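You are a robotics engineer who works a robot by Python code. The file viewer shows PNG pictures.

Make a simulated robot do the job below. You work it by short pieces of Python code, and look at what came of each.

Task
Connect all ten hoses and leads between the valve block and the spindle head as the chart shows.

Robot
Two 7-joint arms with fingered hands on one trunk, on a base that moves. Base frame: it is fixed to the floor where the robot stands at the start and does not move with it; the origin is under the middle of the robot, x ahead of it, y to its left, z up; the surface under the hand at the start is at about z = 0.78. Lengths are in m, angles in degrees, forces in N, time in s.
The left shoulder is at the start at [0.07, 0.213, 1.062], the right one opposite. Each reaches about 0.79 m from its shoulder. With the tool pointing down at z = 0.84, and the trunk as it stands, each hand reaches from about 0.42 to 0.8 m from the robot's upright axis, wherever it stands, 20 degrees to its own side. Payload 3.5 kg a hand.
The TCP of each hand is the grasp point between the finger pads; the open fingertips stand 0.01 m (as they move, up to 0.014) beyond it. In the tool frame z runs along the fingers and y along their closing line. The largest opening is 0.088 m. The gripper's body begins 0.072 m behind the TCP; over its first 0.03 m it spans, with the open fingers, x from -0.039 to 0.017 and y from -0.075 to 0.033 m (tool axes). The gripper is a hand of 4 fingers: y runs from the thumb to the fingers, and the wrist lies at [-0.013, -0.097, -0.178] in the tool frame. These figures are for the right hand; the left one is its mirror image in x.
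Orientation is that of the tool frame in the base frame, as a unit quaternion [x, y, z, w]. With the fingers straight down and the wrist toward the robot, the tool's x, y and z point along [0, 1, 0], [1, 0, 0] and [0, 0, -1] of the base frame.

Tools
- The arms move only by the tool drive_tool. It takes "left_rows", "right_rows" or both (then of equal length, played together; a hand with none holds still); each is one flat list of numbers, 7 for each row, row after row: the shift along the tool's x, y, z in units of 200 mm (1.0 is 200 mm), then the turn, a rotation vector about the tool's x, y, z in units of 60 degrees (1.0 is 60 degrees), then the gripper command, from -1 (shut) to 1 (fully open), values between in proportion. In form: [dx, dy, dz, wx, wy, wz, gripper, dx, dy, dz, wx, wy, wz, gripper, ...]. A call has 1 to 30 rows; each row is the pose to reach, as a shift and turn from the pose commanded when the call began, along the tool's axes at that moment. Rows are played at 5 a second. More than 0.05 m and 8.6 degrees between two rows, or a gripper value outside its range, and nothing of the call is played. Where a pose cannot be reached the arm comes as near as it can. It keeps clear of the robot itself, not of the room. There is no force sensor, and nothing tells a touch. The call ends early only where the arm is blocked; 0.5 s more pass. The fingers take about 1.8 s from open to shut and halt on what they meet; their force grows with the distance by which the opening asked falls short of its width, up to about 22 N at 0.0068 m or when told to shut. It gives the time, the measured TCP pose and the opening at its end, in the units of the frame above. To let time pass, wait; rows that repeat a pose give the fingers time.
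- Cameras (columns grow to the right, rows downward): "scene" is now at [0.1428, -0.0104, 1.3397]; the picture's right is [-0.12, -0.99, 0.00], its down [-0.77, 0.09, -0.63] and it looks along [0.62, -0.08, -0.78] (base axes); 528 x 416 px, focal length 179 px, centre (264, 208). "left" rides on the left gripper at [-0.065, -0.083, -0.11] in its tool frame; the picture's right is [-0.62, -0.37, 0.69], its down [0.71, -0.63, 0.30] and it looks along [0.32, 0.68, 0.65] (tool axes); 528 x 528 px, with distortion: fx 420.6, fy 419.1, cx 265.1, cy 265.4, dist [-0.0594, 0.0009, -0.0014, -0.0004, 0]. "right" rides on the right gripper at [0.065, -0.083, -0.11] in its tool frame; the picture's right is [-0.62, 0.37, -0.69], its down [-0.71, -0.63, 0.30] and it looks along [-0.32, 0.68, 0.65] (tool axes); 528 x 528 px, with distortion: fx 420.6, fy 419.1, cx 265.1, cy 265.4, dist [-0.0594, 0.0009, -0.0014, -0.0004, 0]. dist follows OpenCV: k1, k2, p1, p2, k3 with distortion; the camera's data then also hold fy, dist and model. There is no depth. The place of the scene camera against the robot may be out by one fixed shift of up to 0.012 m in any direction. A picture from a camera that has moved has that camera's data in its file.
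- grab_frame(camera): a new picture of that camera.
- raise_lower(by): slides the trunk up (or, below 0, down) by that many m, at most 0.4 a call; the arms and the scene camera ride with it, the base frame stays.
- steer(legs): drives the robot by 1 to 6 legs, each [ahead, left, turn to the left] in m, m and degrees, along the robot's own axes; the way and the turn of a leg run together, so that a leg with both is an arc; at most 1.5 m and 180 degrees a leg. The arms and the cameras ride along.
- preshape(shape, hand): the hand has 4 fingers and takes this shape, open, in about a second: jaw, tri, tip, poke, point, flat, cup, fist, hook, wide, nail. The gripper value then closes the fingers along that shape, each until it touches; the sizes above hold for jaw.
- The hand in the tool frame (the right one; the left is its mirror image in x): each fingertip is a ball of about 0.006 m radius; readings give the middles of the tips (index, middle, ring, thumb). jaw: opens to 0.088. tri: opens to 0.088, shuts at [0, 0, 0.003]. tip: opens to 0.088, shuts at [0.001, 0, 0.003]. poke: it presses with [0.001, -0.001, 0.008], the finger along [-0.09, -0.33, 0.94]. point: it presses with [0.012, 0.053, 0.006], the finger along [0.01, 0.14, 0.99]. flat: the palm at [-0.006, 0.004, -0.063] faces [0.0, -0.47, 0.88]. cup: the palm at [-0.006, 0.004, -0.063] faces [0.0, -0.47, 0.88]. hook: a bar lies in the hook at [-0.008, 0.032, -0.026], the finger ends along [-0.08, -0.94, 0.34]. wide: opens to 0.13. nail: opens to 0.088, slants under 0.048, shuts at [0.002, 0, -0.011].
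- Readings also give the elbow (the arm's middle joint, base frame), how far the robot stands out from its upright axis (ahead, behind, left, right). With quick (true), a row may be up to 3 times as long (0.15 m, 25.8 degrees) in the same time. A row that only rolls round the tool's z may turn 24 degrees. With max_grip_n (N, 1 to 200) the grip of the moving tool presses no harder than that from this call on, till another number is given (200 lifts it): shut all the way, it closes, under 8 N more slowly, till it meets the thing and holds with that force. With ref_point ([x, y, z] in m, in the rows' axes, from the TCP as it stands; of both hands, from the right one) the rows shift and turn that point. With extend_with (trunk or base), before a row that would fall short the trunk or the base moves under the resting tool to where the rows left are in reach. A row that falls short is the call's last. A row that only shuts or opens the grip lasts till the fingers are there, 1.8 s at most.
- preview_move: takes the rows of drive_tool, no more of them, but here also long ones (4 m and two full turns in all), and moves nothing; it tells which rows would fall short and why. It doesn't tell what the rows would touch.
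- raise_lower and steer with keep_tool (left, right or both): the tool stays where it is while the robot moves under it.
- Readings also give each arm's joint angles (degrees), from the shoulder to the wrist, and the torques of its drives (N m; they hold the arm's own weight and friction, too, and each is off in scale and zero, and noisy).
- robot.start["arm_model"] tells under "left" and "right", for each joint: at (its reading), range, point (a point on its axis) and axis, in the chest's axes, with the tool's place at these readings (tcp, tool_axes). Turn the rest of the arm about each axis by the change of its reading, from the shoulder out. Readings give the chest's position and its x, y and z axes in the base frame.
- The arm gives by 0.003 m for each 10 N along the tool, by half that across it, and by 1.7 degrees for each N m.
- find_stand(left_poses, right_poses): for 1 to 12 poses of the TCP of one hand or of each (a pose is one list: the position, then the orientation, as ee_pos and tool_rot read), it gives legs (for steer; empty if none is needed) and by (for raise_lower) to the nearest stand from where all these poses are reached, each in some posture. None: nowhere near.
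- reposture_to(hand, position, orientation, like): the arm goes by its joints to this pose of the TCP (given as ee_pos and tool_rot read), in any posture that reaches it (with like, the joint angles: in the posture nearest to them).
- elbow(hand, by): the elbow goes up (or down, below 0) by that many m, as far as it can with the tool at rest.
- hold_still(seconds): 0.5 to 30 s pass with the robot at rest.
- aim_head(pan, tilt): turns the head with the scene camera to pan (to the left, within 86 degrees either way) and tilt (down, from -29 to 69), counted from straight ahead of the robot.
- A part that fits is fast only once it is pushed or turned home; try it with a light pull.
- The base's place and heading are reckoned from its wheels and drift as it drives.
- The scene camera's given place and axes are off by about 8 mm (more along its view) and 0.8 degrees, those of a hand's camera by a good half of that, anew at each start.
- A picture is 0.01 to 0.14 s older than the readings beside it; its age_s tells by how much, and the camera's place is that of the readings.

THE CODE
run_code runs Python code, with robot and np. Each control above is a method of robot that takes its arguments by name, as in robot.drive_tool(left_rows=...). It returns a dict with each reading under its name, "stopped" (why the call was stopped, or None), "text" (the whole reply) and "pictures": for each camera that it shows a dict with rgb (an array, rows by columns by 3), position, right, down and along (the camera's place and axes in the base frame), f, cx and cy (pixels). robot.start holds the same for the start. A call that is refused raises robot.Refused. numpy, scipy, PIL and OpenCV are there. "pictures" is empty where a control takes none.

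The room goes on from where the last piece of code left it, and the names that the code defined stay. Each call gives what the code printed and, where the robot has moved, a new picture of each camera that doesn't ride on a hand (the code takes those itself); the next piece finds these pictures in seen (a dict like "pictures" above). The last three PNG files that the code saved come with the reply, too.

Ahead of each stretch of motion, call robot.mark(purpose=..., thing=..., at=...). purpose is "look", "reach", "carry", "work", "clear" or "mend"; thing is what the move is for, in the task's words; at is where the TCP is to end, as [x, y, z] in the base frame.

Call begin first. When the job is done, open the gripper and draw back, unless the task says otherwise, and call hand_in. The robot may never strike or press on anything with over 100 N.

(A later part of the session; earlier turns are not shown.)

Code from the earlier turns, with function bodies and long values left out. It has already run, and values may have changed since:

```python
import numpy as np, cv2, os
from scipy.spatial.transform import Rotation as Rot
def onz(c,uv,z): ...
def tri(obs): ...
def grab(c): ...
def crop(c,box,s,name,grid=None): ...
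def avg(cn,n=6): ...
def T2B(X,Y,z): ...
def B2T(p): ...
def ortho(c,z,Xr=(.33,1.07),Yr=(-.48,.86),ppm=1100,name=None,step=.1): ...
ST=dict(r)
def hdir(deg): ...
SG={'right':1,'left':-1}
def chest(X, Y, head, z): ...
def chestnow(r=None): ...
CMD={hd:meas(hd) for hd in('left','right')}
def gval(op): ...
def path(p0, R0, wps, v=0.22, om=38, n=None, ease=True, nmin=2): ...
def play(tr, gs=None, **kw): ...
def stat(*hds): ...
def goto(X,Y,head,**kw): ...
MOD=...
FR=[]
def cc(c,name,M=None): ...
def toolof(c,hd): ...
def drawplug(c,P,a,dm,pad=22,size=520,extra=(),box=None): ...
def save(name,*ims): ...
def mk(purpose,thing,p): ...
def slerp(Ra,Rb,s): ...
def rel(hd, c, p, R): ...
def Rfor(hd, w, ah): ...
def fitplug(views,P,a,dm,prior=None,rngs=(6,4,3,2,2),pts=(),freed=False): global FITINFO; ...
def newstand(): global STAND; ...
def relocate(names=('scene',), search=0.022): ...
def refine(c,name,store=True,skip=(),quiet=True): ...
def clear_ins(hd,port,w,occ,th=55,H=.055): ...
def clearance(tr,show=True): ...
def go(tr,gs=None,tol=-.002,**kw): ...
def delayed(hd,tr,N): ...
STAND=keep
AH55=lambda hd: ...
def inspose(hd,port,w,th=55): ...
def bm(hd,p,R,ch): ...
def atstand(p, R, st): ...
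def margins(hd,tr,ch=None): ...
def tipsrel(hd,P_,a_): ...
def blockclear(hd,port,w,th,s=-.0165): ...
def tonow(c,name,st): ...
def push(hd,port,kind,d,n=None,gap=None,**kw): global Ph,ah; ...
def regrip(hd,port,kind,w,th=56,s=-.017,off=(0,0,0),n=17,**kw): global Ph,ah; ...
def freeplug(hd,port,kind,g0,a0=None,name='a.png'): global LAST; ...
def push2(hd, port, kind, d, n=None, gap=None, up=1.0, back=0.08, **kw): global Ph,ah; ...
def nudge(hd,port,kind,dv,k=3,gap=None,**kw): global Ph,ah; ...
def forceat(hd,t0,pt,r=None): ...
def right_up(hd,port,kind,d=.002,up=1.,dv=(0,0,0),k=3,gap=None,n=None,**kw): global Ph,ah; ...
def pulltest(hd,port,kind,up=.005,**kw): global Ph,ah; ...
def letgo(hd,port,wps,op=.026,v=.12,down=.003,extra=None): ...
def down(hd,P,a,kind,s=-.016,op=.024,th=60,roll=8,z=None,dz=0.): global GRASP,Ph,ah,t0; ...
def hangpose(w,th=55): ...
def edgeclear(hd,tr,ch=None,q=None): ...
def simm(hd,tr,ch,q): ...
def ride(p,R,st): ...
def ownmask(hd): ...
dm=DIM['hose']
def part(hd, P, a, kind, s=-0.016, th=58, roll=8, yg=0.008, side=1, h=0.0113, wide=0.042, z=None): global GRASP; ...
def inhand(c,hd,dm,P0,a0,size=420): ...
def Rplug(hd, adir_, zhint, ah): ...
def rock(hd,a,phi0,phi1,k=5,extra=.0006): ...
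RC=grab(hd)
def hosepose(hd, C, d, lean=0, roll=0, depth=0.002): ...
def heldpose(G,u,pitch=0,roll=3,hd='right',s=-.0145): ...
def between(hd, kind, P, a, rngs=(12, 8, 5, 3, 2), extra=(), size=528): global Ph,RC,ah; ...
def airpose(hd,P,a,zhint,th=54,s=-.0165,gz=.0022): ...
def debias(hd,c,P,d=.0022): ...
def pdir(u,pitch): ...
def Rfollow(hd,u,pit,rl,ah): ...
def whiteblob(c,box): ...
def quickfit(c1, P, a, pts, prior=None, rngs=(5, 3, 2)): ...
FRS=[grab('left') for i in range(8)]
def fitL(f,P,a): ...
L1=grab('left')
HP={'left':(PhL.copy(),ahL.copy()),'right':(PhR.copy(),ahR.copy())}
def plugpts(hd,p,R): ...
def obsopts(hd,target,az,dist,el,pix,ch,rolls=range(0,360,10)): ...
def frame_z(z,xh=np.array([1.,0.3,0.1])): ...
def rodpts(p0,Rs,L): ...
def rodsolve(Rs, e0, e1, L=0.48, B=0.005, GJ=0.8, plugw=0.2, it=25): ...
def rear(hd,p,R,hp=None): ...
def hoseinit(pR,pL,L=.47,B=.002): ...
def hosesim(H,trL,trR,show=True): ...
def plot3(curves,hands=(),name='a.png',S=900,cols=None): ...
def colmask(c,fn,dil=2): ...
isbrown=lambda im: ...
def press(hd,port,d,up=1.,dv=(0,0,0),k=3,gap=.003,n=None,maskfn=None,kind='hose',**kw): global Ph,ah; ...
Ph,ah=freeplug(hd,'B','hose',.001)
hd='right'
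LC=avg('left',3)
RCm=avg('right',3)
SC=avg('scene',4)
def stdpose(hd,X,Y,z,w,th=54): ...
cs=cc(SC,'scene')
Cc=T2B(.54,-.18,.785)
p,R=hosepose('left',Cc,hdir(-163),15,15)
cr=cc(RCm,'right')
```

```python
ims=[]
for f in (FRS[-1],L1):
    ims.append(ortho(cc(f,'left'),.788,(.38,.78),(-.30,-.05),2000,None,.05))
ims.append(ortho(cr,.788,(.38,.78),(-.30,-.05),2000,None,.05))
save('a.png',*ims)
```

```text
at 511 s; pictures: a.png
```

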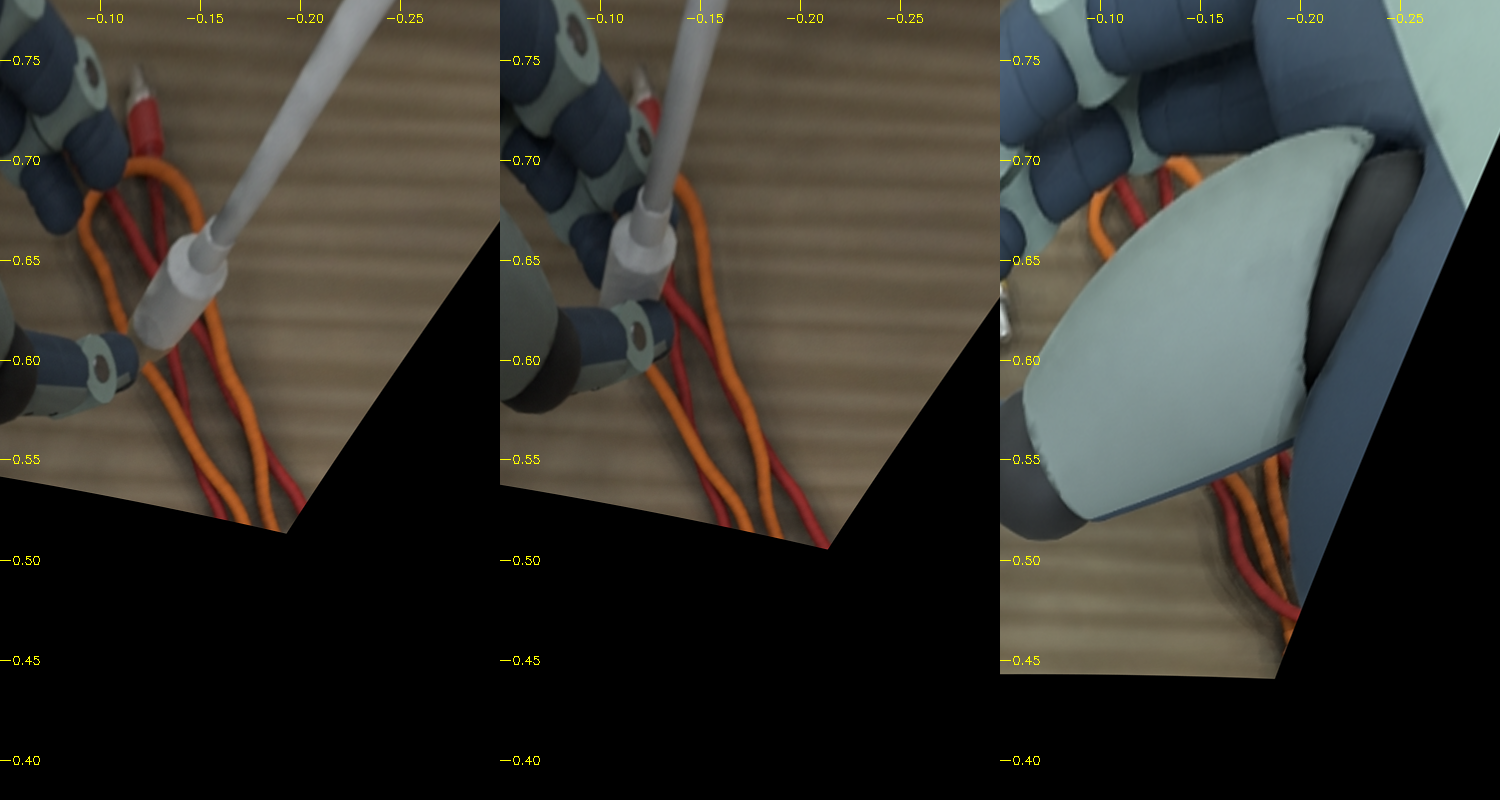

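```python
CUR='orange';ch=chestnow()
print([ (w,bm('right',*inspose('right','6',w,50),ch)) for w in(15,30,45,60)],[(w,bm('right',*inspose('right','D',w,50),ch)) for w in(80,90,100)])
ST2=(.02,0.,-22);ch2=chest(*ST2,1.06)
dcord=hdir(-153);Cc=T2B(.56,-.147,.7915)
for lean in(-10,0,10,20):print(lean,[(bm('left',*hosepose('left',Cc,dcord,lean,roll),ch2),bm('left',*hosepose('left',Cc+[0,0,.45],dcord,lean,roll),ch2)) for roll in(0,10,20)])
pg,Rg=hosepose('left',Cc,dcord,0,10)
pride=(T2B(.47,-.08,1.08),Rg);pn=atstand(*pride,ST2);print(B2T(pn[0]),np.degrees(Rot.from_matrix(CMD['left'][1].T@pn[1]).magnitude()))
print('right after ride',B2T(ride(*CMD['right'],ST2)[0]))
print([(w,bm('right',*stdpose('right',.47,-.2,.9,w),ch2)) for w in(0,20,40,60)])
trL=path(*CMD['left'],[(T2B(.35,.22,.985),slerp(CMD['left'][1],pn[1],.3)),pn]);print(margins('left',trL),clearance({'left':trL}))
```

```text
[(15, 3), (30, 10), (45, 19), (60, 27)] [(80, 54), (90, 59), (100, 61)]
-10 [(44, 19), (39, 19), (35, 24)]
0 [(46, 25), (43, 21), (40, 25)]
10 [(48, 29), (48, 23), (46, 27)]
20 [(49, 30), (55, 28), (52, 29)]
[0.3327 0.2935 1.0787] 46.60747133086525
right after ride [ 0.4584 -0.4211  0.9866]
[(0, -99), (20, 11), (40, 14), (60, 19)]
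rows 9 near: {}
[22, 18, 16, 16, 18, 20, 23, 25, 26] {'l-valve': (np.float64(0.10852103591019581), 0), 'l-spindle': (np.float64(0.07677729791782359), 0), 'l-table': (np.float64(0.16353938582504668), 0), 'l-chart': (np.float64(0.38177719480921146), 0), 'l-plugs': (np.float64(0.13167420242798084), 0), 'arms': (np.float64(0.19496438811276595), 0)}
at 511 s; pictures: none, as the robot has not moved
```

```python
mk('reach','orange hose',pn[0])
r=go({'left':trL},{'left':[gval(.02)]})
LC=avg('left',3);SC=avg('scene',4);save('a.png',LC['rgb'],crop(SC,(190,120,310,230),4.8,None,10))
WV=dict(L=LC,S=SC,R=RCm,st=STAND)
```

```text
rows 9 near: {}
at 513 s; pictures: scene, a.png
```

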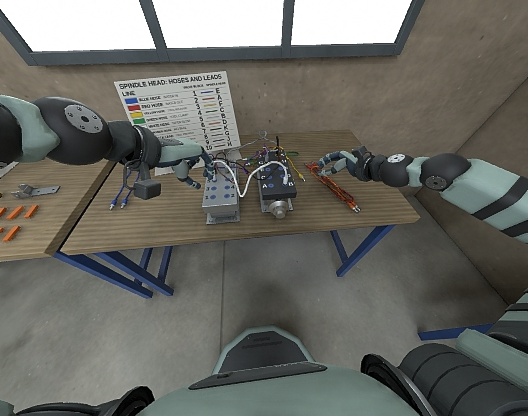

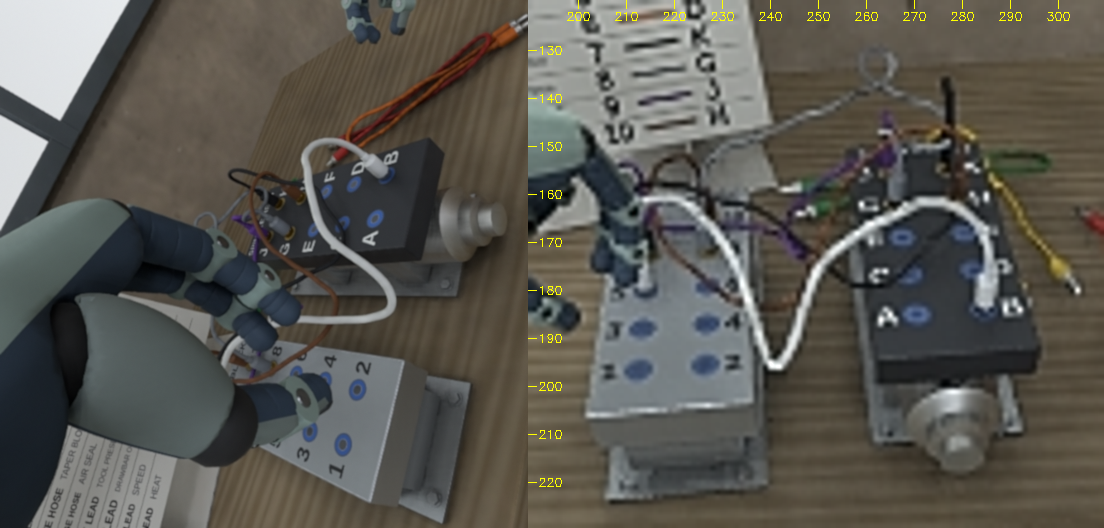

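```python
cl=refine(LC,'left',False);cs=cc(SC,'scene')
def sc(pts): return [((x-528)/4.8+190-.5,y/4.8+120-.5) for x,y in pts]
Wl=[(366,156),(348,145),(330,142),(312,148),(306,165),(310,195),(325,232),(350,258),(378,277),(391,297),(383,316),(350,321),(305,319)]
Ws=sc([(987,275),(985,240),(968,215),(935,202),(900,210),(860,232),(825,260),(806,295),(793,335),(782,360),(775,366),(765,355),(755,320),(742,275),(725,235),(700,207),(670,198),(650,205),(645,260)])
def curve3b(c1,pts1,c2,pts2,mono=True):
    p2=np.array(pts2,float);t=np.linspace(0,len(p2)-1,300);p2=np.c_[np.interp(t,range(len(p2)),p2[:,0]),np.interp(t,range(len(p2)),p2[:,1])]
    L=[[tri([(c1,u),(c2,v)]) for v in p2] for u in pts1];E=np.array([[l[1][0] for l in row] for row in L]);D=E.copy();B_=np.zeros(E.shape,int)
    for i in range(1,len(E)):
        for j in range(300):
            k=int(np.argmin(D[i-1,:max(1,j-2)]));B_[i,j]=k;D[i,j]+=D[i-1,k]
    j=int(np.argmin(D[-1]));o=[]
    for i in range(len(E)-1,-1,-1):o.append(np.r_[L[i][j][0],E[i,j]]);j=B_[i,j]
    return np.array(o[::-1])
for q in curve3b(cl,Wl,cs,Ws):print(B2T(q[:3]).round(3),round(q[3]*1e3,1))
```

```text
l:1,2,3,A,C,D,E 1.2mm/0.1px [0.483 0.071 0.931] 0.5
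[0.484 0.074 0.954] 0.3
[0.487 0.083 0.974] 0.1
[0.484 0.103 0.992] 0.0
[0.456 0.14  1.011] 0.1
[0.453 0.161 1.001] 0.2
[0.441 0.187 0.986] 0.1
[0.427 0.201 0.967] 0.3
[0.409 0.21  0.954] 0.1
[0.407 0.219 0.938] 0.0
[0.439 0.223 0.904] 0.0
[0.459 0.233 0.918] 0.4
[0.489 0.241 0.939] 0.1
at 513 s; pictures: none, as the robot has not moved
```

```python
for i in range(79,len(FR)):print(i,FR[i]['name'],B2T(FR[i]['c']['position']).round(3),list(FR[i]['ob']))
```

```text
79 scene [0.172 0.268 1.337] ['1', '2', '4', 'A', 'B', 'D', 'E']
80 scene [0.256 0.145 1.337] ['1', '2', '3', '5', '6', 'A', 'B', 'D', 'E', 'F']
81 scene [0.307 0.078 1.339] ['1', '2', '3', '4', '6', 'A', 'B', 'C', 'D', 'E', 'F']
82 scene [0.025 0.184 1.339] ['A', 'B']
83 scene [0.025 0.184 1.339] ['B']
84 left [0.155 0.018 1.023] ['B', 'F']
85 left [0.463 0.34  1.106] ['5', '6']
86 right [0.403 0.136 1.093] ['1', '2', '3', '4', '5', '6', 'A', 'C']
87 left [0.463 0.34  1.106] ['5', '6']
88 right [0.403 0.136 1.093] ['1', '2', '3', '4', '5', '6', 'A']
89 left [0.474 0.316 1.022] ['5']
90 right [0.403 0.136 1.093] ['1', '2', '3', '4', '5', '6', 'A', 'C']
91 right [0.406 0.097 1.076] ['A', 'B', 'C', 'E', 'F']
92 left [0.287 0.225 1.056] ['2', 'A', 'B', 'C', 'D', 'F']
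at 513 s; pictures: none, as the robot has not moved
```

```python
c89=cc(FR[89]['c'],'left');c90=cc(FR[90]['c'],'right');c91=cc(FR[91]['c'],'right');c92=cc(FR[92]['c'],'left')
Bl=[(400,230),(400,195),(375,180),(345,200),(345,250),(360,310),(385,370),(420,420),(470,480),(515,525)]
Br=[(252,200),(247,175),(222,163),(190,170),(165,195),(145,225),(133,260),(140,305),(158,345),(190,375),(215,383),(243,378)]
BROWN=curve3b(c89,Bl,c90,Br)
for q in BROWN:print('brown',B2T(q[:3]).round(3),round(q[3]*1e3,1))
Kr=[(283,45),(275,100),(262,160),(250,215),(225,243),(185,262),(140,292),(90,302),(45,290),(5,245)]
Kl=[(259,105),(285,140),(305,170),(318,200),(312,225),(303,250),(295,272),(280,282)]
for q in curve3b(c92,Kl,c91,Kr):print('black',B2T(q[:3]).round(3),round(q[3]*1e3,1))
P_,e_=tri([(cl,(389,308)),(cs,(241,195.8))]);print('V',B2T(P_),e_)
W2=[(0,110),(30,108),(62,120),(95,160),(125,215)]
for u in [(655-528,214),(640-528,160),(610-528,118),(570-528,108)]:pass
```

```text
brown [0.664 0.284 0.894] 0.2
brown [0.664 0.287 0.915] 0.0
brown [0.651 0.301 0.929] 0.0
brown [0.625 0.314 0.933] 0.1
brown [0.594 0.313 0.933] 0.0
brown [0.567 0.309 0.932] 0.1
brown [0.548 0.302 0.93 ] 0.1
brown [0.534 0.295 0.931] 0.0
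brown [0.522 0.286 0.93 ] 0.1
brown [0.514 0.278 0.929] 0.1
black [0.649 0.078 0.984] 1.1
black [0.615 0.077 0.958] 0.1
black [0.587 0.078 0.938] 0.0
black [0.564 0.083 0.919] 0.0
black [0.557 0.096 0.905] 0.0
black [0.533 0.118 0.903] 0.0
black [0.536 0.127 0.886] 0.1
black [0.518 0.146 0.897] 0.0
V [0.4191 0.2221 0.923 ] [np.float64(9.431154117228026e-05), np.float64(9.431154117248158e-05)]
at 513 s; pictures: none, as the robot has not moved
```

```python
mk('reach','orange hose',pride[0])
r=goto(*ST2);newstand();print(r['stopped']);relocate(('scene',));stat()
LC=avg('left',3);SC=avg('scene',3);RCm=grab('right')
save('a.png',LC['rgb'],RCm['rgb'])
save('b.png',ortho(cc(LC,'left'),.788,(.38,.78),(-.30,-.05),2000,None,.05),ortho(cc(SC,'scene'),.788,(.38,.78),(-.30,-.05),2000,None,.05))
```

```text
None
stand [  0.014   0.001 -22.2     1.063] offset [-3.9 -1.2  0.1  0.1  0.1  3.1] [['1', '3', '6', 'A', 'C', 'D', 'E', 'F']] res 2.8
left T [ 0.4681 -0.079   1.078 ] err mm [0. 0. 0.] deg 0.0 open 0.0197 q [155.0, 44.4, 58.3, 120.0, 41.3, -16.9, -41.8] elb [0.33 0.31 1.26]
right T [ 0.4572 -0.4186  0.9847] err mm [0. 0. 0.] deg 0.0 open 0.0277 q [122.6, 70.4, 63.1, 112.4, 31.3, 6.1, -8.9] elb [ 0.   -0.51  1.12]
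at 515 s; pictures: scene, a.png, b.png
```

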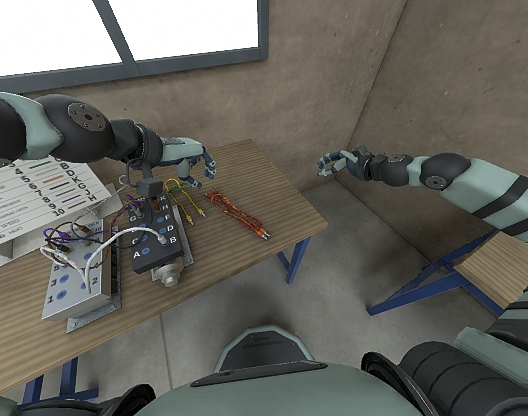

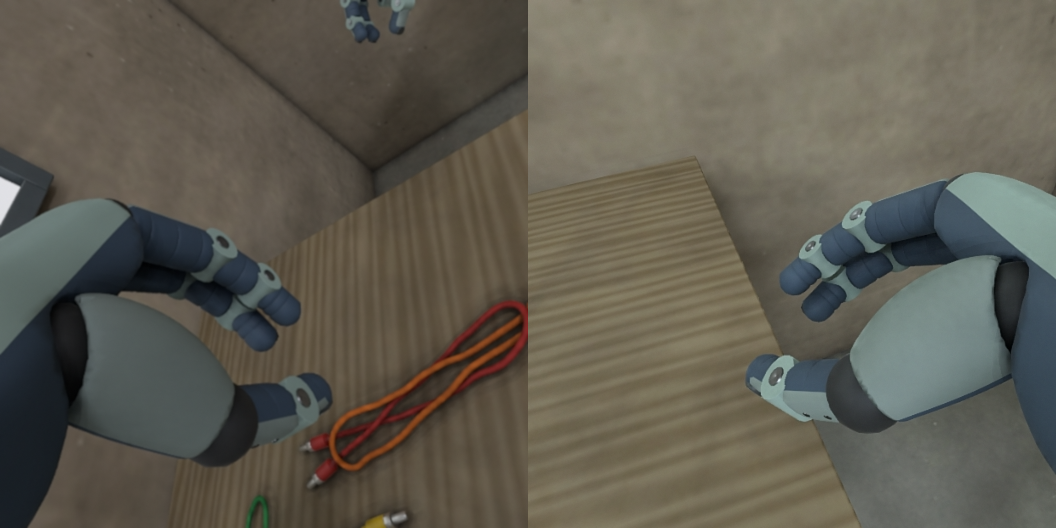

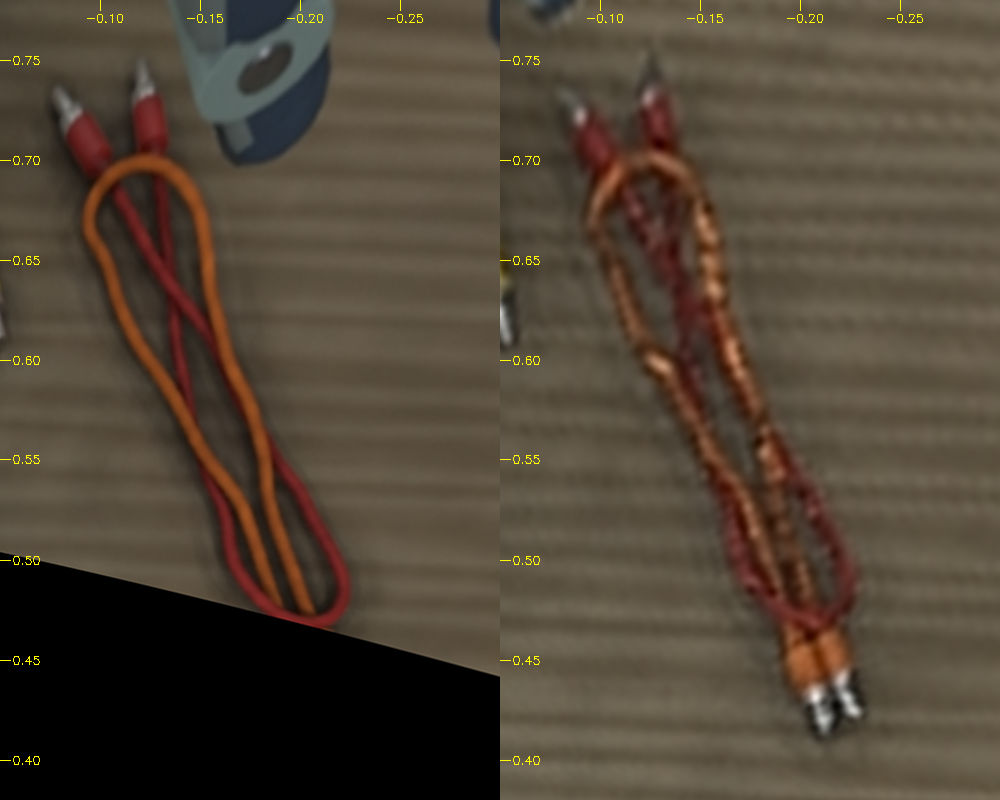

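```python
hd='left';L0=LC
dcord=hdir(-154);Cc=T2B(.564,-.145,.7915)
pg,Rg=hosepose('left',Cc,dcord,0,5,depth=.002);pp=pg-Rg[:,2]*.035
mk('reach','orange hose',pp)
tr=path(*CMD[hd],[(pp+T2B(-.01,0,.07),Rg),(pp,Rg)],v=.2)
r=go({hd:tr},{hd:[gval(.016)]});stat('left')
LC=avg('left',3);save('a.png',LC['rgb'],ortho(cc(LC,'left'),.7915,(.5,.63),(-.21,-.08),4000,None,.02),ortho(cc(L0,'left'),.7915,(.5,.63),(-.21,-.08),4000,None,.02))
```

```text
rows 9 near: {}
left T [ 0.5633 -0.1418  0.8282] err mm [ 0.7  0.3 -0.2] deg 0.22 open 0.0176 q [116.1, 28.3, 45.9, 99.5, 18.9, 2.8, -59.3] elb [0.44 0.19 1.16]
at 518 s; pictures: scene, a.png
```

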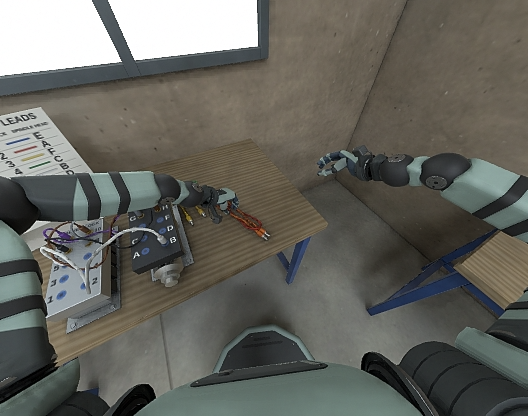

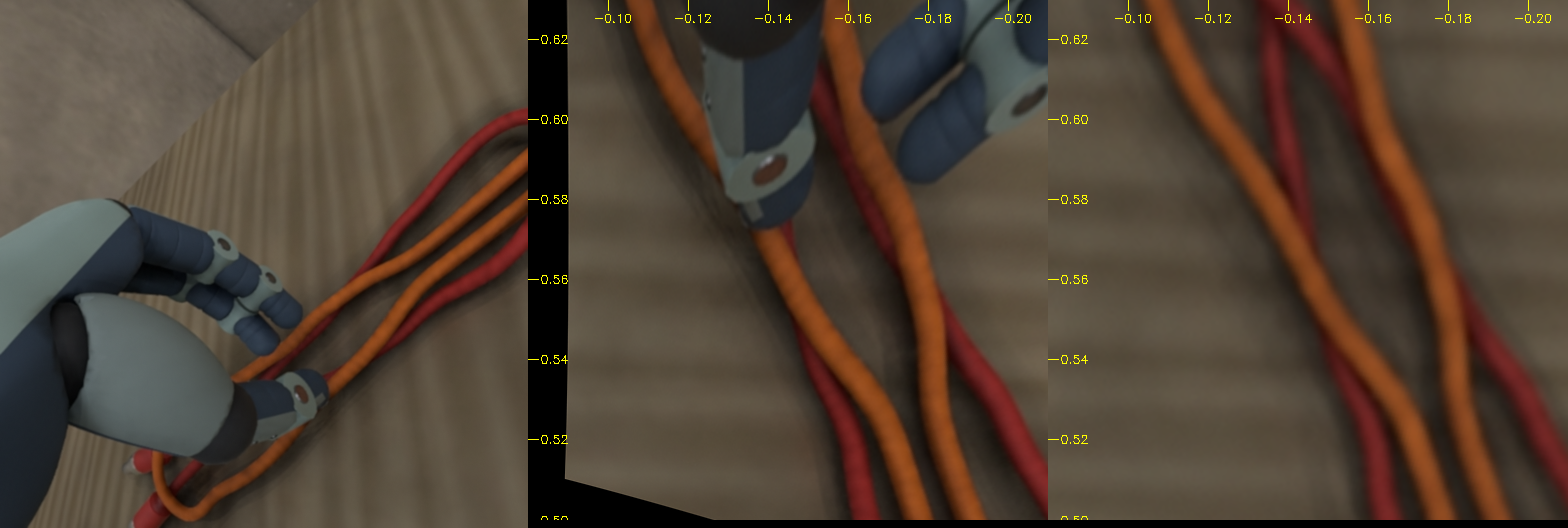

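```python
dcord=hdir(-149);Cc=T2B(.552,-.1482,.7905)
pg,Rg=hosepose('left',Cc,dcord,0,5,depth=.002);pg,Rg=rel('left',LC,pg,Rg)
mk('reach','orange hose',pg)
tr=path(*CMD[hd],[(pg-Rg[:,2]*.015,Rg),(pg,Rg)],v=.07)
r=go({hd:tr+[tr[-1]]},{hd:[gval(.016)]*len(tr)+[-1]},tol=-.004,max_grip_n=12);print(r['left_opening']);L1=grab('left')
p1=pg+T2B(.008,.004,.03);mk('carry','orange hose',p1)
r=play({hd:path(pg,Rg,[(p1,Rg)],v=.08)});print(r['left_opening'],r['left_fingertips'])
LC=grab('left');save('a.png',L1['rgb'],LC['rgb'])
```

```text
rows 6 near: {'l-table': (1, 4)}
0.0
0.0 [[-0.0092, 0.0054, 0.0037], [0.0058, 0.0041, 0.0041], [0.0206, -0.0044, -0.0549], [-0.0009, -0.0096, 0.0035]]
at 523 s; pictures: scene, a.png
```

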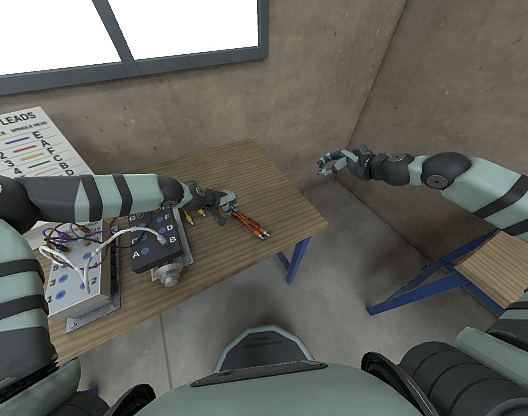

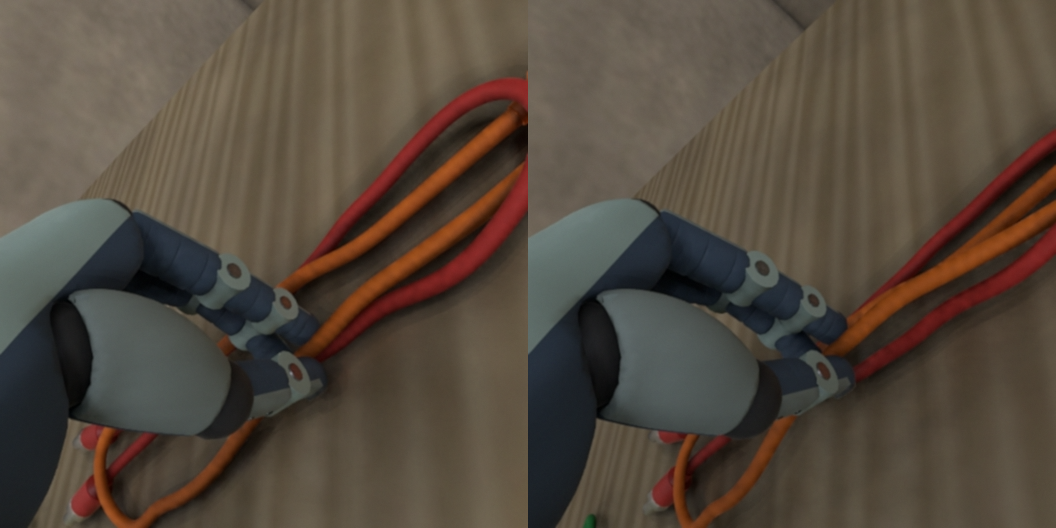

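```python
p1=T2B(.595,-.13,.93);mk('carry','orange hose',p1)
r=go({hd:path(*CMD[hd],[(T2B(.59,-.132,.86),Rg),(p1,Rg)],v=.09)});print(r['left_opening'],r['left_fingertips'])
LC=grab('left');SC=grab('scene');save('a.png',LC['rgb'],crop(SC,(180,140,300,260),4.4,None,20))
```

```text
rows 9 near: {}
0.0 [[-0.0092, 0.0054, 0.0037], [0.0058, 0.0041, 0.0041], [0.0212, -0.003, -0.0553], [-0.0001, -0.0089, 0.003]]
at 525 s; pictures: scene, a.png
```

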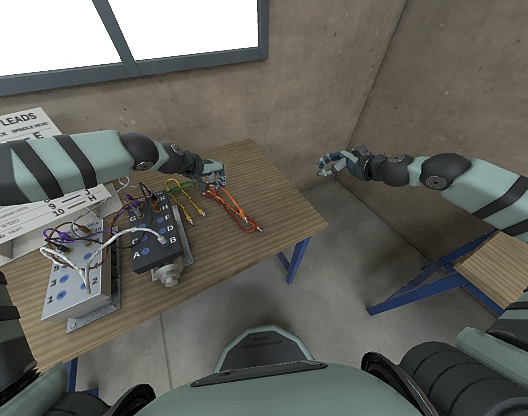

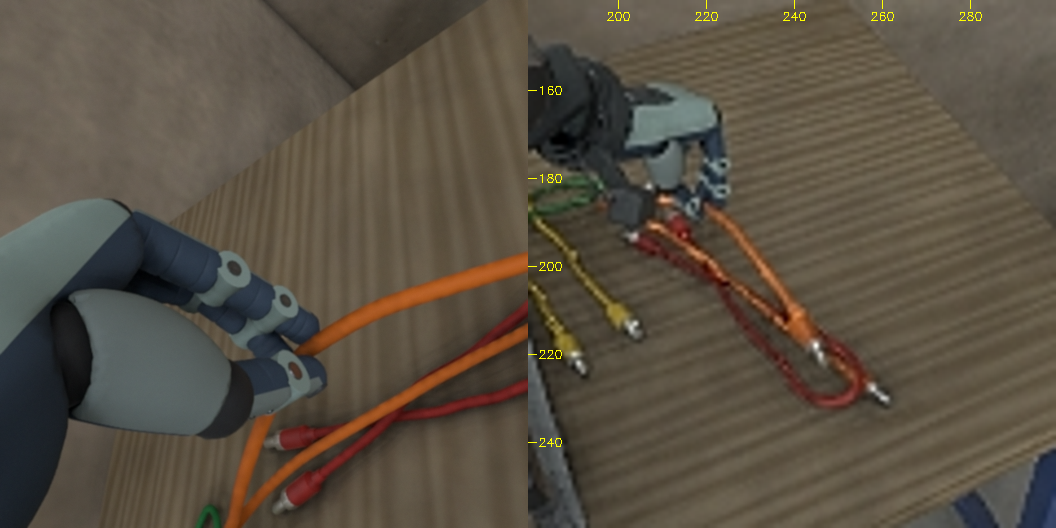

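```python
ch=chestnow()
for Xl,Yl in((.54,-.2),(.50,-.2),(.54,-.15)):
  for yt in(-65,-80):
    print(Xl,Yl,yt,[[bm('left',*hosepose('left',T2B(Xl,Yl,1.19),hdir(yt-90),lean,roll),ch) for lean in(0,20,35)] for roll in(0,20,35)])
for X,Y in((.6,-.24),(.56,-.24),(.64,-.24)):print(X,Y,[bm('right',*stdpose('right',X,Y,.815,w),ch) for w in(40,55,70,85)])
```

```text
0.54 -0.2 -65 [[24, 30, 35], [31, 35, 39], [38, 41, 44]]
0.54 -0.2 -80 [[26, 25, -99], [32, 36, 42], [39, 41, 50]]
0.5 -0.2 -65 [[21, 27, 32], [30, 35, 38], [37, 41, 44]]
0.5 -0.2 -80 [[23, 31, 31], [33, 34, 41], [39, 41, 45]]
0.54 -0.15 -65 [[21, 26, 36], [31, 34, 37], [38, 41, 43]]
0.54 -0.15 -80 [[22, 32, 21], [32, 33, 43], [39, 39, 47]]
0.6 -0.24 [46, 49, 48, 44]
0.56 -0.24 [41, 46, 55, 52]
0.64 -0.24 [40, 43, 41, 35]
at 525 s; pictures: none, as the robot has not moved
```

```python
pL1=hosepose('left',T2B(.535,-.215,1.165),hdir(-165),25,15)
trL=path(*CMD['left'],[(T2B(.585,-.17,1.04),slerp(CMD['left'][1],pL1[1],.5)),pL1],v=.075)
pR1=stdpose('right',.555,-.335,.86,70);trR=delayed('right',path(*CMD['right'],[pR1],v=.1),len(trL))
mk('carry','orange hose',pL1[0])
r=go({'left':trL,'right':trR},{'right':[gval(.03)]});print(r['left_opening'],r['left_fingertips'])
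LC=grab('left');SC=grab('scene');RCm=grab('right');save('a.png',LC['rgb'],RCm['rgb']);save('b.png',crop(SC,(180,80,340,260),4,None,20))
```

```text
rows 20 near: {}
0.0 [[-0.0092, 0.0054, 0.0037], [0.0067, 0.0036, 0.0038], [0.0212, -0.003, -0.0553], [-0.0024, -0.0093, 0.003]]
at 530 s; pictures: scene, a.png, b.png
```

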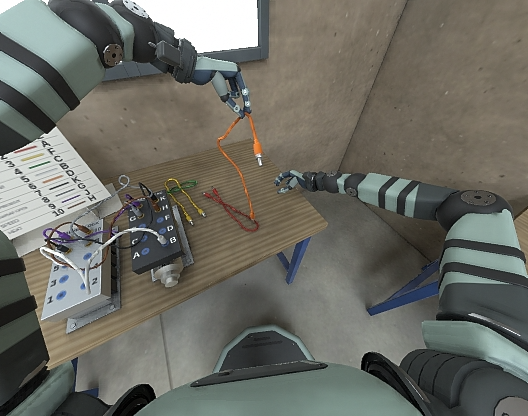

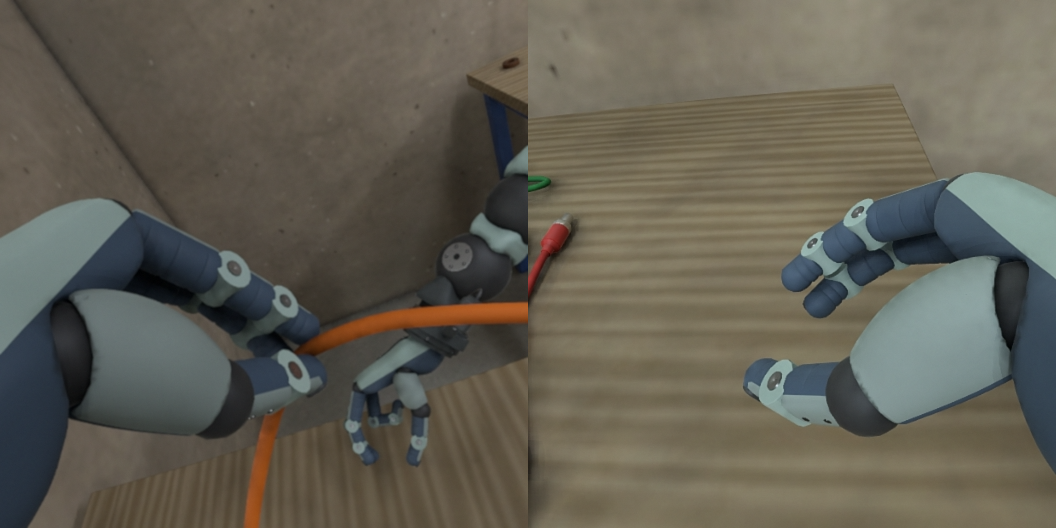

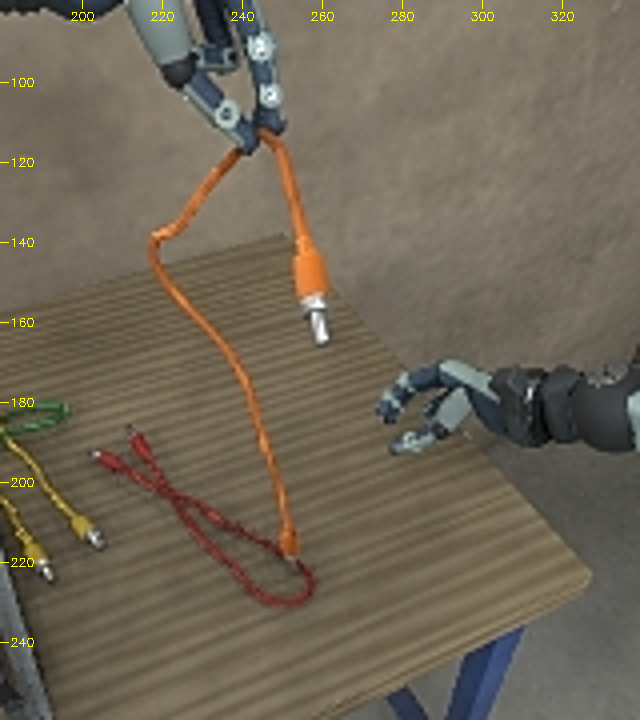

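```python
SC=avg('scene',5);cs=cc(SC,'scene');save('a.png',crop(SC,(232,196,272,236),16,None,5))
for z in(.783,.80,.82):print(z,B2T(onz(cs,(253,219.5),z)))
print(B2T(cs['position']))
```

```text
0.783 [ 0.5145 -0.2092  0.783 ]
0.8 [ 0.5034 -0.2047  0.8   ]
0.82 [ 0.4904 -0.1995  0.82  ]
[ 0.1521 -0.0632  1.3384]
at 530 s; pictures: a.png
```

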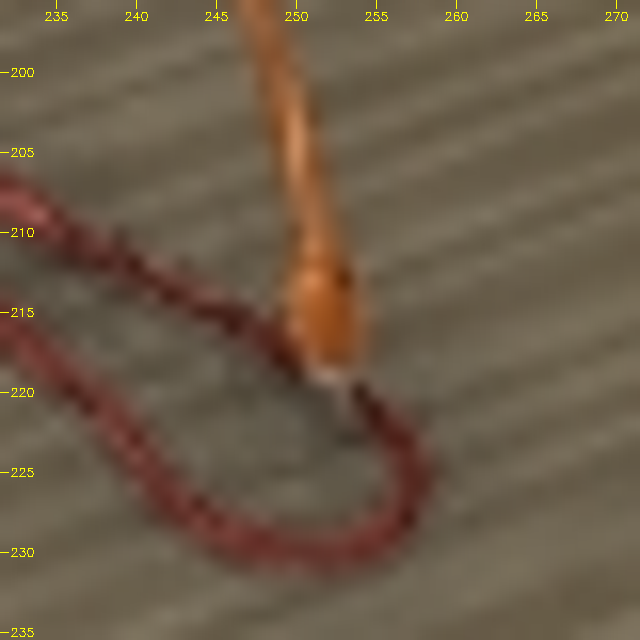

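```python
hd='right';tip=onz(cs,(253,222.3),.784);print(B2T(tip))
aA=T2B(-.25,0,-.97);aA/=np.linalg.norm(aA);PA=tip-aA*.0125
P2,a2=fitplug([(cs,None,['pin','tip','nut'])],PA,aA,dm,lambda P,a:np.r_[(P+a*.0125-tip)/[.002,.002,.0005],(a-aA)/.2],rngs=(2,2));print(B2T(P2),B2T(a2))
PA,aA=P2,a2;WA=70
pg,Rg=airpose(hd,PA,aA,hdir(WA),th=54,gz=.003);e_=np.cross(aA,Rg[:,1]);e_*=np.sign(e_@Rg[:,2]);pp=pg-e_*.035+[0,0,.008]
print(bm(hd,pg,Rg,chestnow()));mk('reach','orange hose plug',pp)
r=go({hd:path(*CMD[hd],[(pp,Rg)],v=.13)});RCm=avg('right',3);c1=cc(RCm,'right')
save('a.png',RCm['rgb'],drawplug(c1,PA,aA,dm,40,528))
```

```text
[ 0.5024 -0.2034  0.784 ]
[ 0.5097 -0.2042  0.7952] [-0.438   0.1242 -0.8904]
52
rows 7 near: {'r-table': (17, 6)}
at 532 s; pictures: scene, a.png
```

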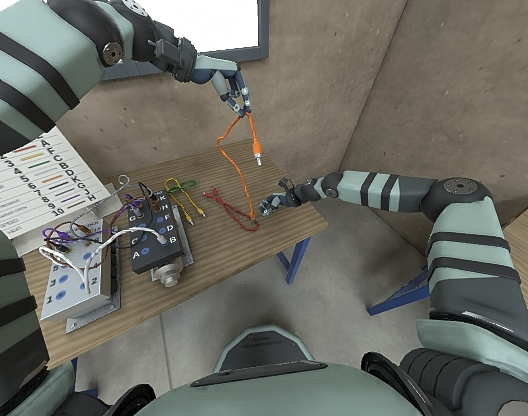

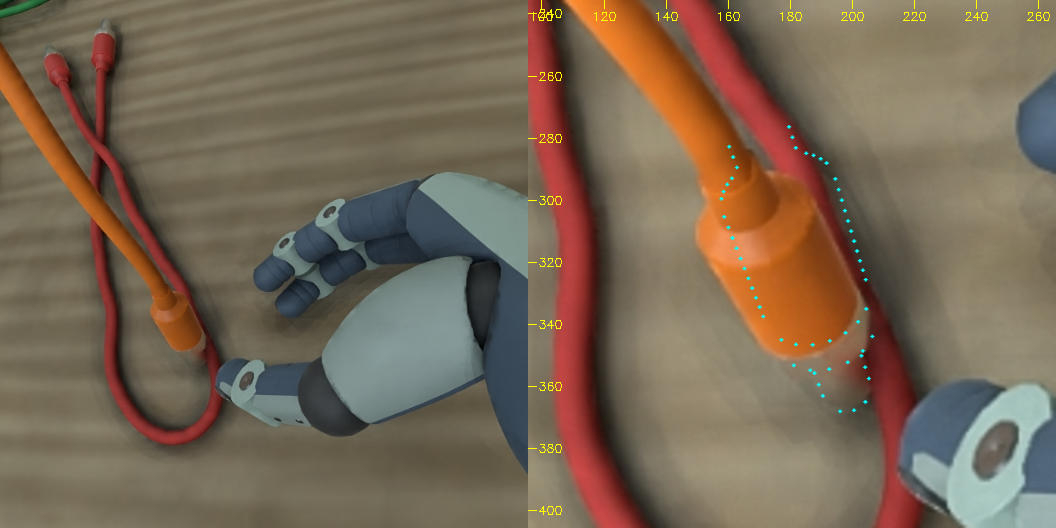

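```python
def standing(P,a): return np.r_[((P+a*.0125)[2]-MOD['zt']-.0039)/.0004]
P1,a1=quickfit(c1,PA,aA,[(-.0275,(169,307)),(-.006,(187,337)),(.0125,(201,361))])
SC=avg('scene',4);cs=cc(SC,'scene')
P2,a2=fitplug([(c1,ownmask('right'),['pin','tip'])],P1,a1,dm,standing,rngs=(6,4,3,2,2));print(B2T(P2),B2T(a2),FITINFO,MOD['zt'])
P3,a3=fitplug([(c1,ownmask('right'),['pin','tip'])],P1,a1,dm,None,rngs=(6,4,3,2,2));print(B2T(P3),B2T(a3),FITINFO)
save('a.png',drawplug(c1,P2,a2,dm,20,500),drawplug(c1,P3,a3,dm,20,500),drawplug(cs,P2,a2,dm,10,400))
```

```text
[ 0.5093 -0.2032  0.7968] [-0.2782  0.1154 -0.9536] [46] 0.7812212791802131
[ 0.5078 -0.2101  0.8136] [-0.0756  0.2282 -0.9707] [44]
at 532 s; pictures: a.png
```

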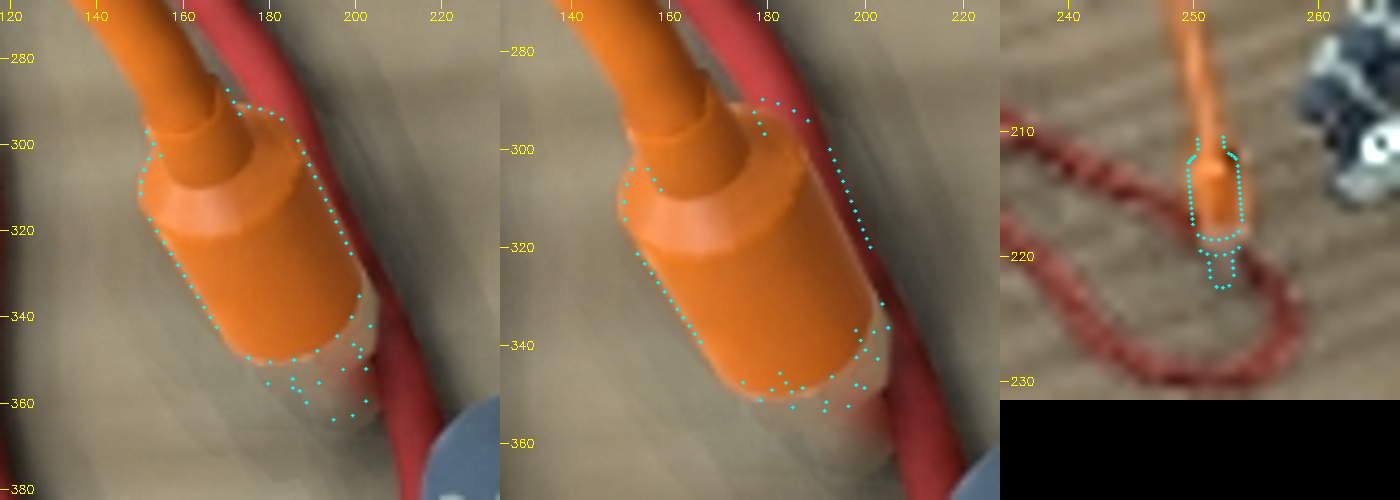

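```python
PA,aA=fitplug([(c1,ownmask('right'),['pin','tip','nut'])],P2,a2,dm,standing,rngs=(3,2,2),pts=[(c1,.0125,np.array([199.,358.5]),.6)]);print(B2T(PA),B2T(aA))
def closein(hd,c,P,a,w,th=54,gz=.003,op=.03,op2=.022,s=-.0165,thing=None,v=.05,tol=-.002):
    p,R=rel(hd,c,*airpose(hd,P,a,hdir(w),th=th,s=s,gz=gz));e_=np.cross(a,R[:,1]);e_*=np.sign(e_@R[:,2])
    tr=path(*CMD[hd],[(p-e_*.014,R),(p,R)],v=v,om=25);mk('reach',thing or CUR+' hose plug',p)
    go({hd:tr},{hd:[gval(op)]*(len(tr)-2)+[gval((op+op2)/2),gval(op2)]},tol=tol);stat(hd)
    return between(hd,'hose',P,a)
P4,a4=closein('right',RCm,PA,aA,WA)
pt,Rt=toolof(RC,'right');print('by the earlier fit:');tipsrel('right',Rt.T@(PA-pt),Rt.T@aA)
```

```text
[ 0.5086 -0.2037  0.7963] [-0.342   0.0615 -0.9377]
rows 6 near: {'r-table': (13, 5)}
right T [ 0.5161 -0.2054  0.8153] err mm [1.9 0.7 0.9] deg 0.42 open 0.022 q [99.1, 33.7, 60.4, 96.1, 17.7, -1.7, -1.8] elb [ 0.19 -0.45  1.09]
moved [1.8 0.3 3.3] theta 54.9 ay -0.02 [35]
index s -19.5 e 2.5 y 15.9 r 16.1
middle s -7.9 e -5.7 y 15.6 r 16.6
thumb s -13.2 e -2.9 y -15.6 r 15.9
by the earlier fit:
index s -22.9 e 3.5 y 16.6 r 17.0
middle s -11.4 e -4.9 y 16.2 r 16.9
thumb s -17.3 e -2.0 y -15.0 r 15.1
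at 534 s; pictures: scene, a.png
```

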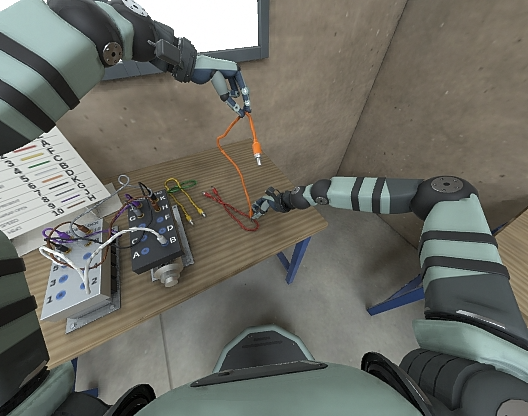

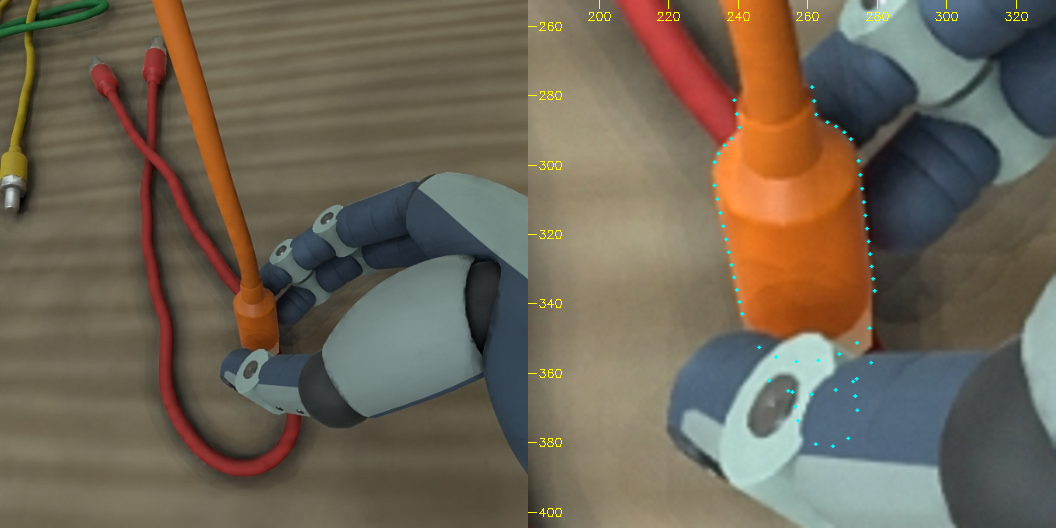

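```python
def closeon(hd,a,de=0.,ds=0.,n=13,gentle=True,th=54):
    global Ph,ah
    p,R=CMD[hd];e_=np.cross(a,R[:,1]);e_/=np.linalg.norm(e_);e_*=np.sign(e_@R[:,2]);p=p+e_*de+a*ds
    if gentle:
        play({hd:[(p,R)]*3},{hd:[gval(.019),gval(.014),-1]},max_grip_n=6)
        if ST[hd+'_opening']>.005:play({hd:[(p,R)]*2},{hd:[-1]},max_grip_n=n)
    else: play({hd:[(p,R)]*3},{hd:[gval(.019),gval(.014),-1]},max_grip_n=n)
    c=grab(hd);t=np.radians(th);a0=np.array([-np.sin(t)*SG[hd],0,np.cos(t)]);P0=np.array([0,-.0003,.003])+.0165*a0
    Ph,ah,im=inhand(c,hd,dm,P0,a0);print('opening',ST[hd+'_opening']);tipsrel(hd,Ph,ah);HP[hd]=(Ph.copy(),ah.copy());save('a.png',c['rgb'],im)
closeon('right',aA,de=.0025,ds=.0005,gentle=False)
```

```text
axis at grip [4.  0.4 2.4] theta 51.3 [28]
opening 0.013
index s -19.9 e 2.6 y 10.0 r 10.3
middle s -8.6 e -5.8 y 10.5 r 12.0
thumb s -15.5 e -3.4 y -10.1 r 10.7
at 536 s; pictures: scene, a.png
```

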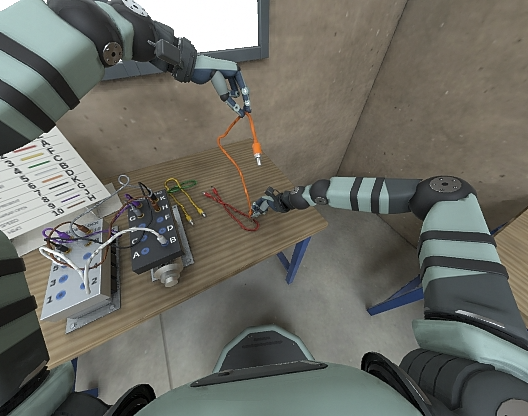

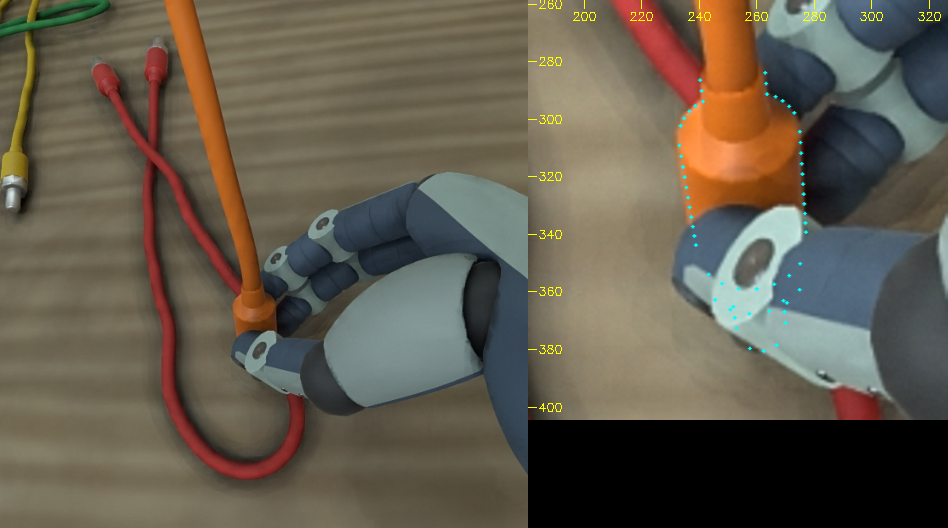

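```python
c=grab('right');pt2,Rt2=toolof(c,'right');print('hand moved',(Rt.T@(pt2-pt)*1e3).round(1),'plug moved',(B2T(pt2+Rt2@Ph-PA)*1e3).round(1))
p,R=CMD[hd];e_=np.cross(aA,R[:,1]);e_/=np.linalg.norm(e_);e_*=np.sign(e_@R[:,2]);p2=p+e_*.003
mk('mend','orange hose plug, deeper grip',p2)
play({hd:[(p,R),(p2,R),(p2,R)]},{hd:[gval(.023)]})
P4,a4=between(hd,'hose',PA,aA)
pt,Rt=toolof(RC,'right');print('by the earlier fit:');tipsrel('right',Rt.T@(PA-pt),Rt.T@aA);print(ST['right_fingertips'])
```

```text
hand moved [2.3 0.9 2.8] plug moved [3.9 4.8 1.9]
moved [3.1 3.7 3.6] theta 53.8 ay 0.0 [36]
index s -18.2 e 8.1 y 17.5 r 19.3
middle s -6.1 e -1.1 y 18.7 r 18.8
thumb s -12.5 e 2.1 y -18.0 r 18.1
by the earlier fit:
index s -22.5 e 12.3 y 17.7 r 21.6
middle s -10.3 e 3.1 y 19.0 r 19.2
thumb s -16.7 e 6.3 y -17.7 r 18.8
[[0.0084, 0.0172, 0.0031], [-0.0068, 0.0184, 0.0028], [-0.0205, -0.0056, -0.0469], [0.0003, -0.0183, 0.0016]]
at 538 s; pictures: scene, a.png
```

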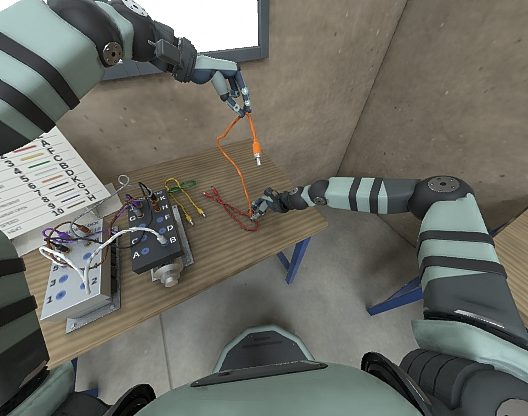

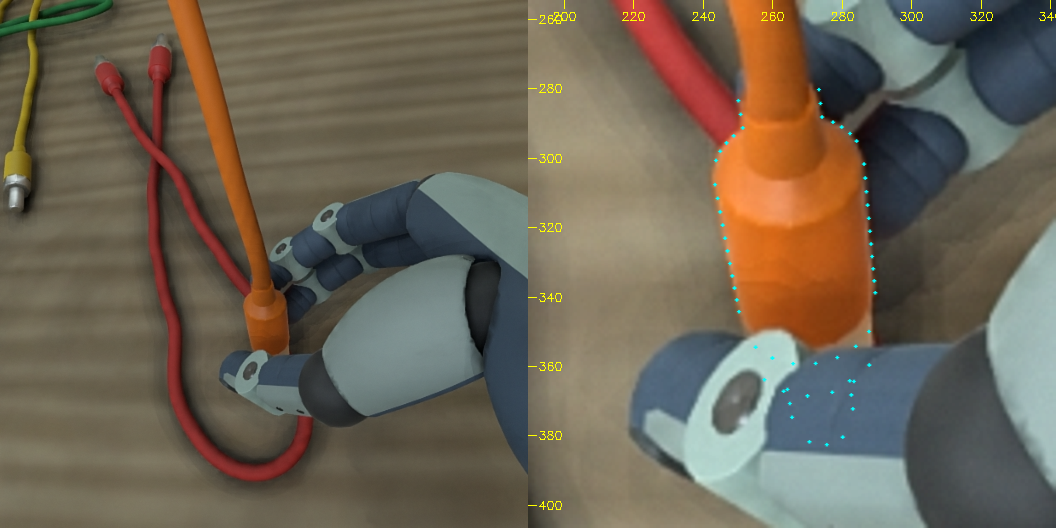

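```python
closeon('right',aA,de=0,ds=0,gentle=True)
```

```text
axis at grip [ 1.5  1.1 -0.9] theta 49.2 [24]
opening 0.0123
index s -19.1 e 6.9 y 10.9 r 12.9
middle s -8.0 e -2.4 y 10.9 r 11.1
thumb s -14.4 e 0.4 y -10.9 r 10.9
at 540 s; pictures: scene, a.png
```

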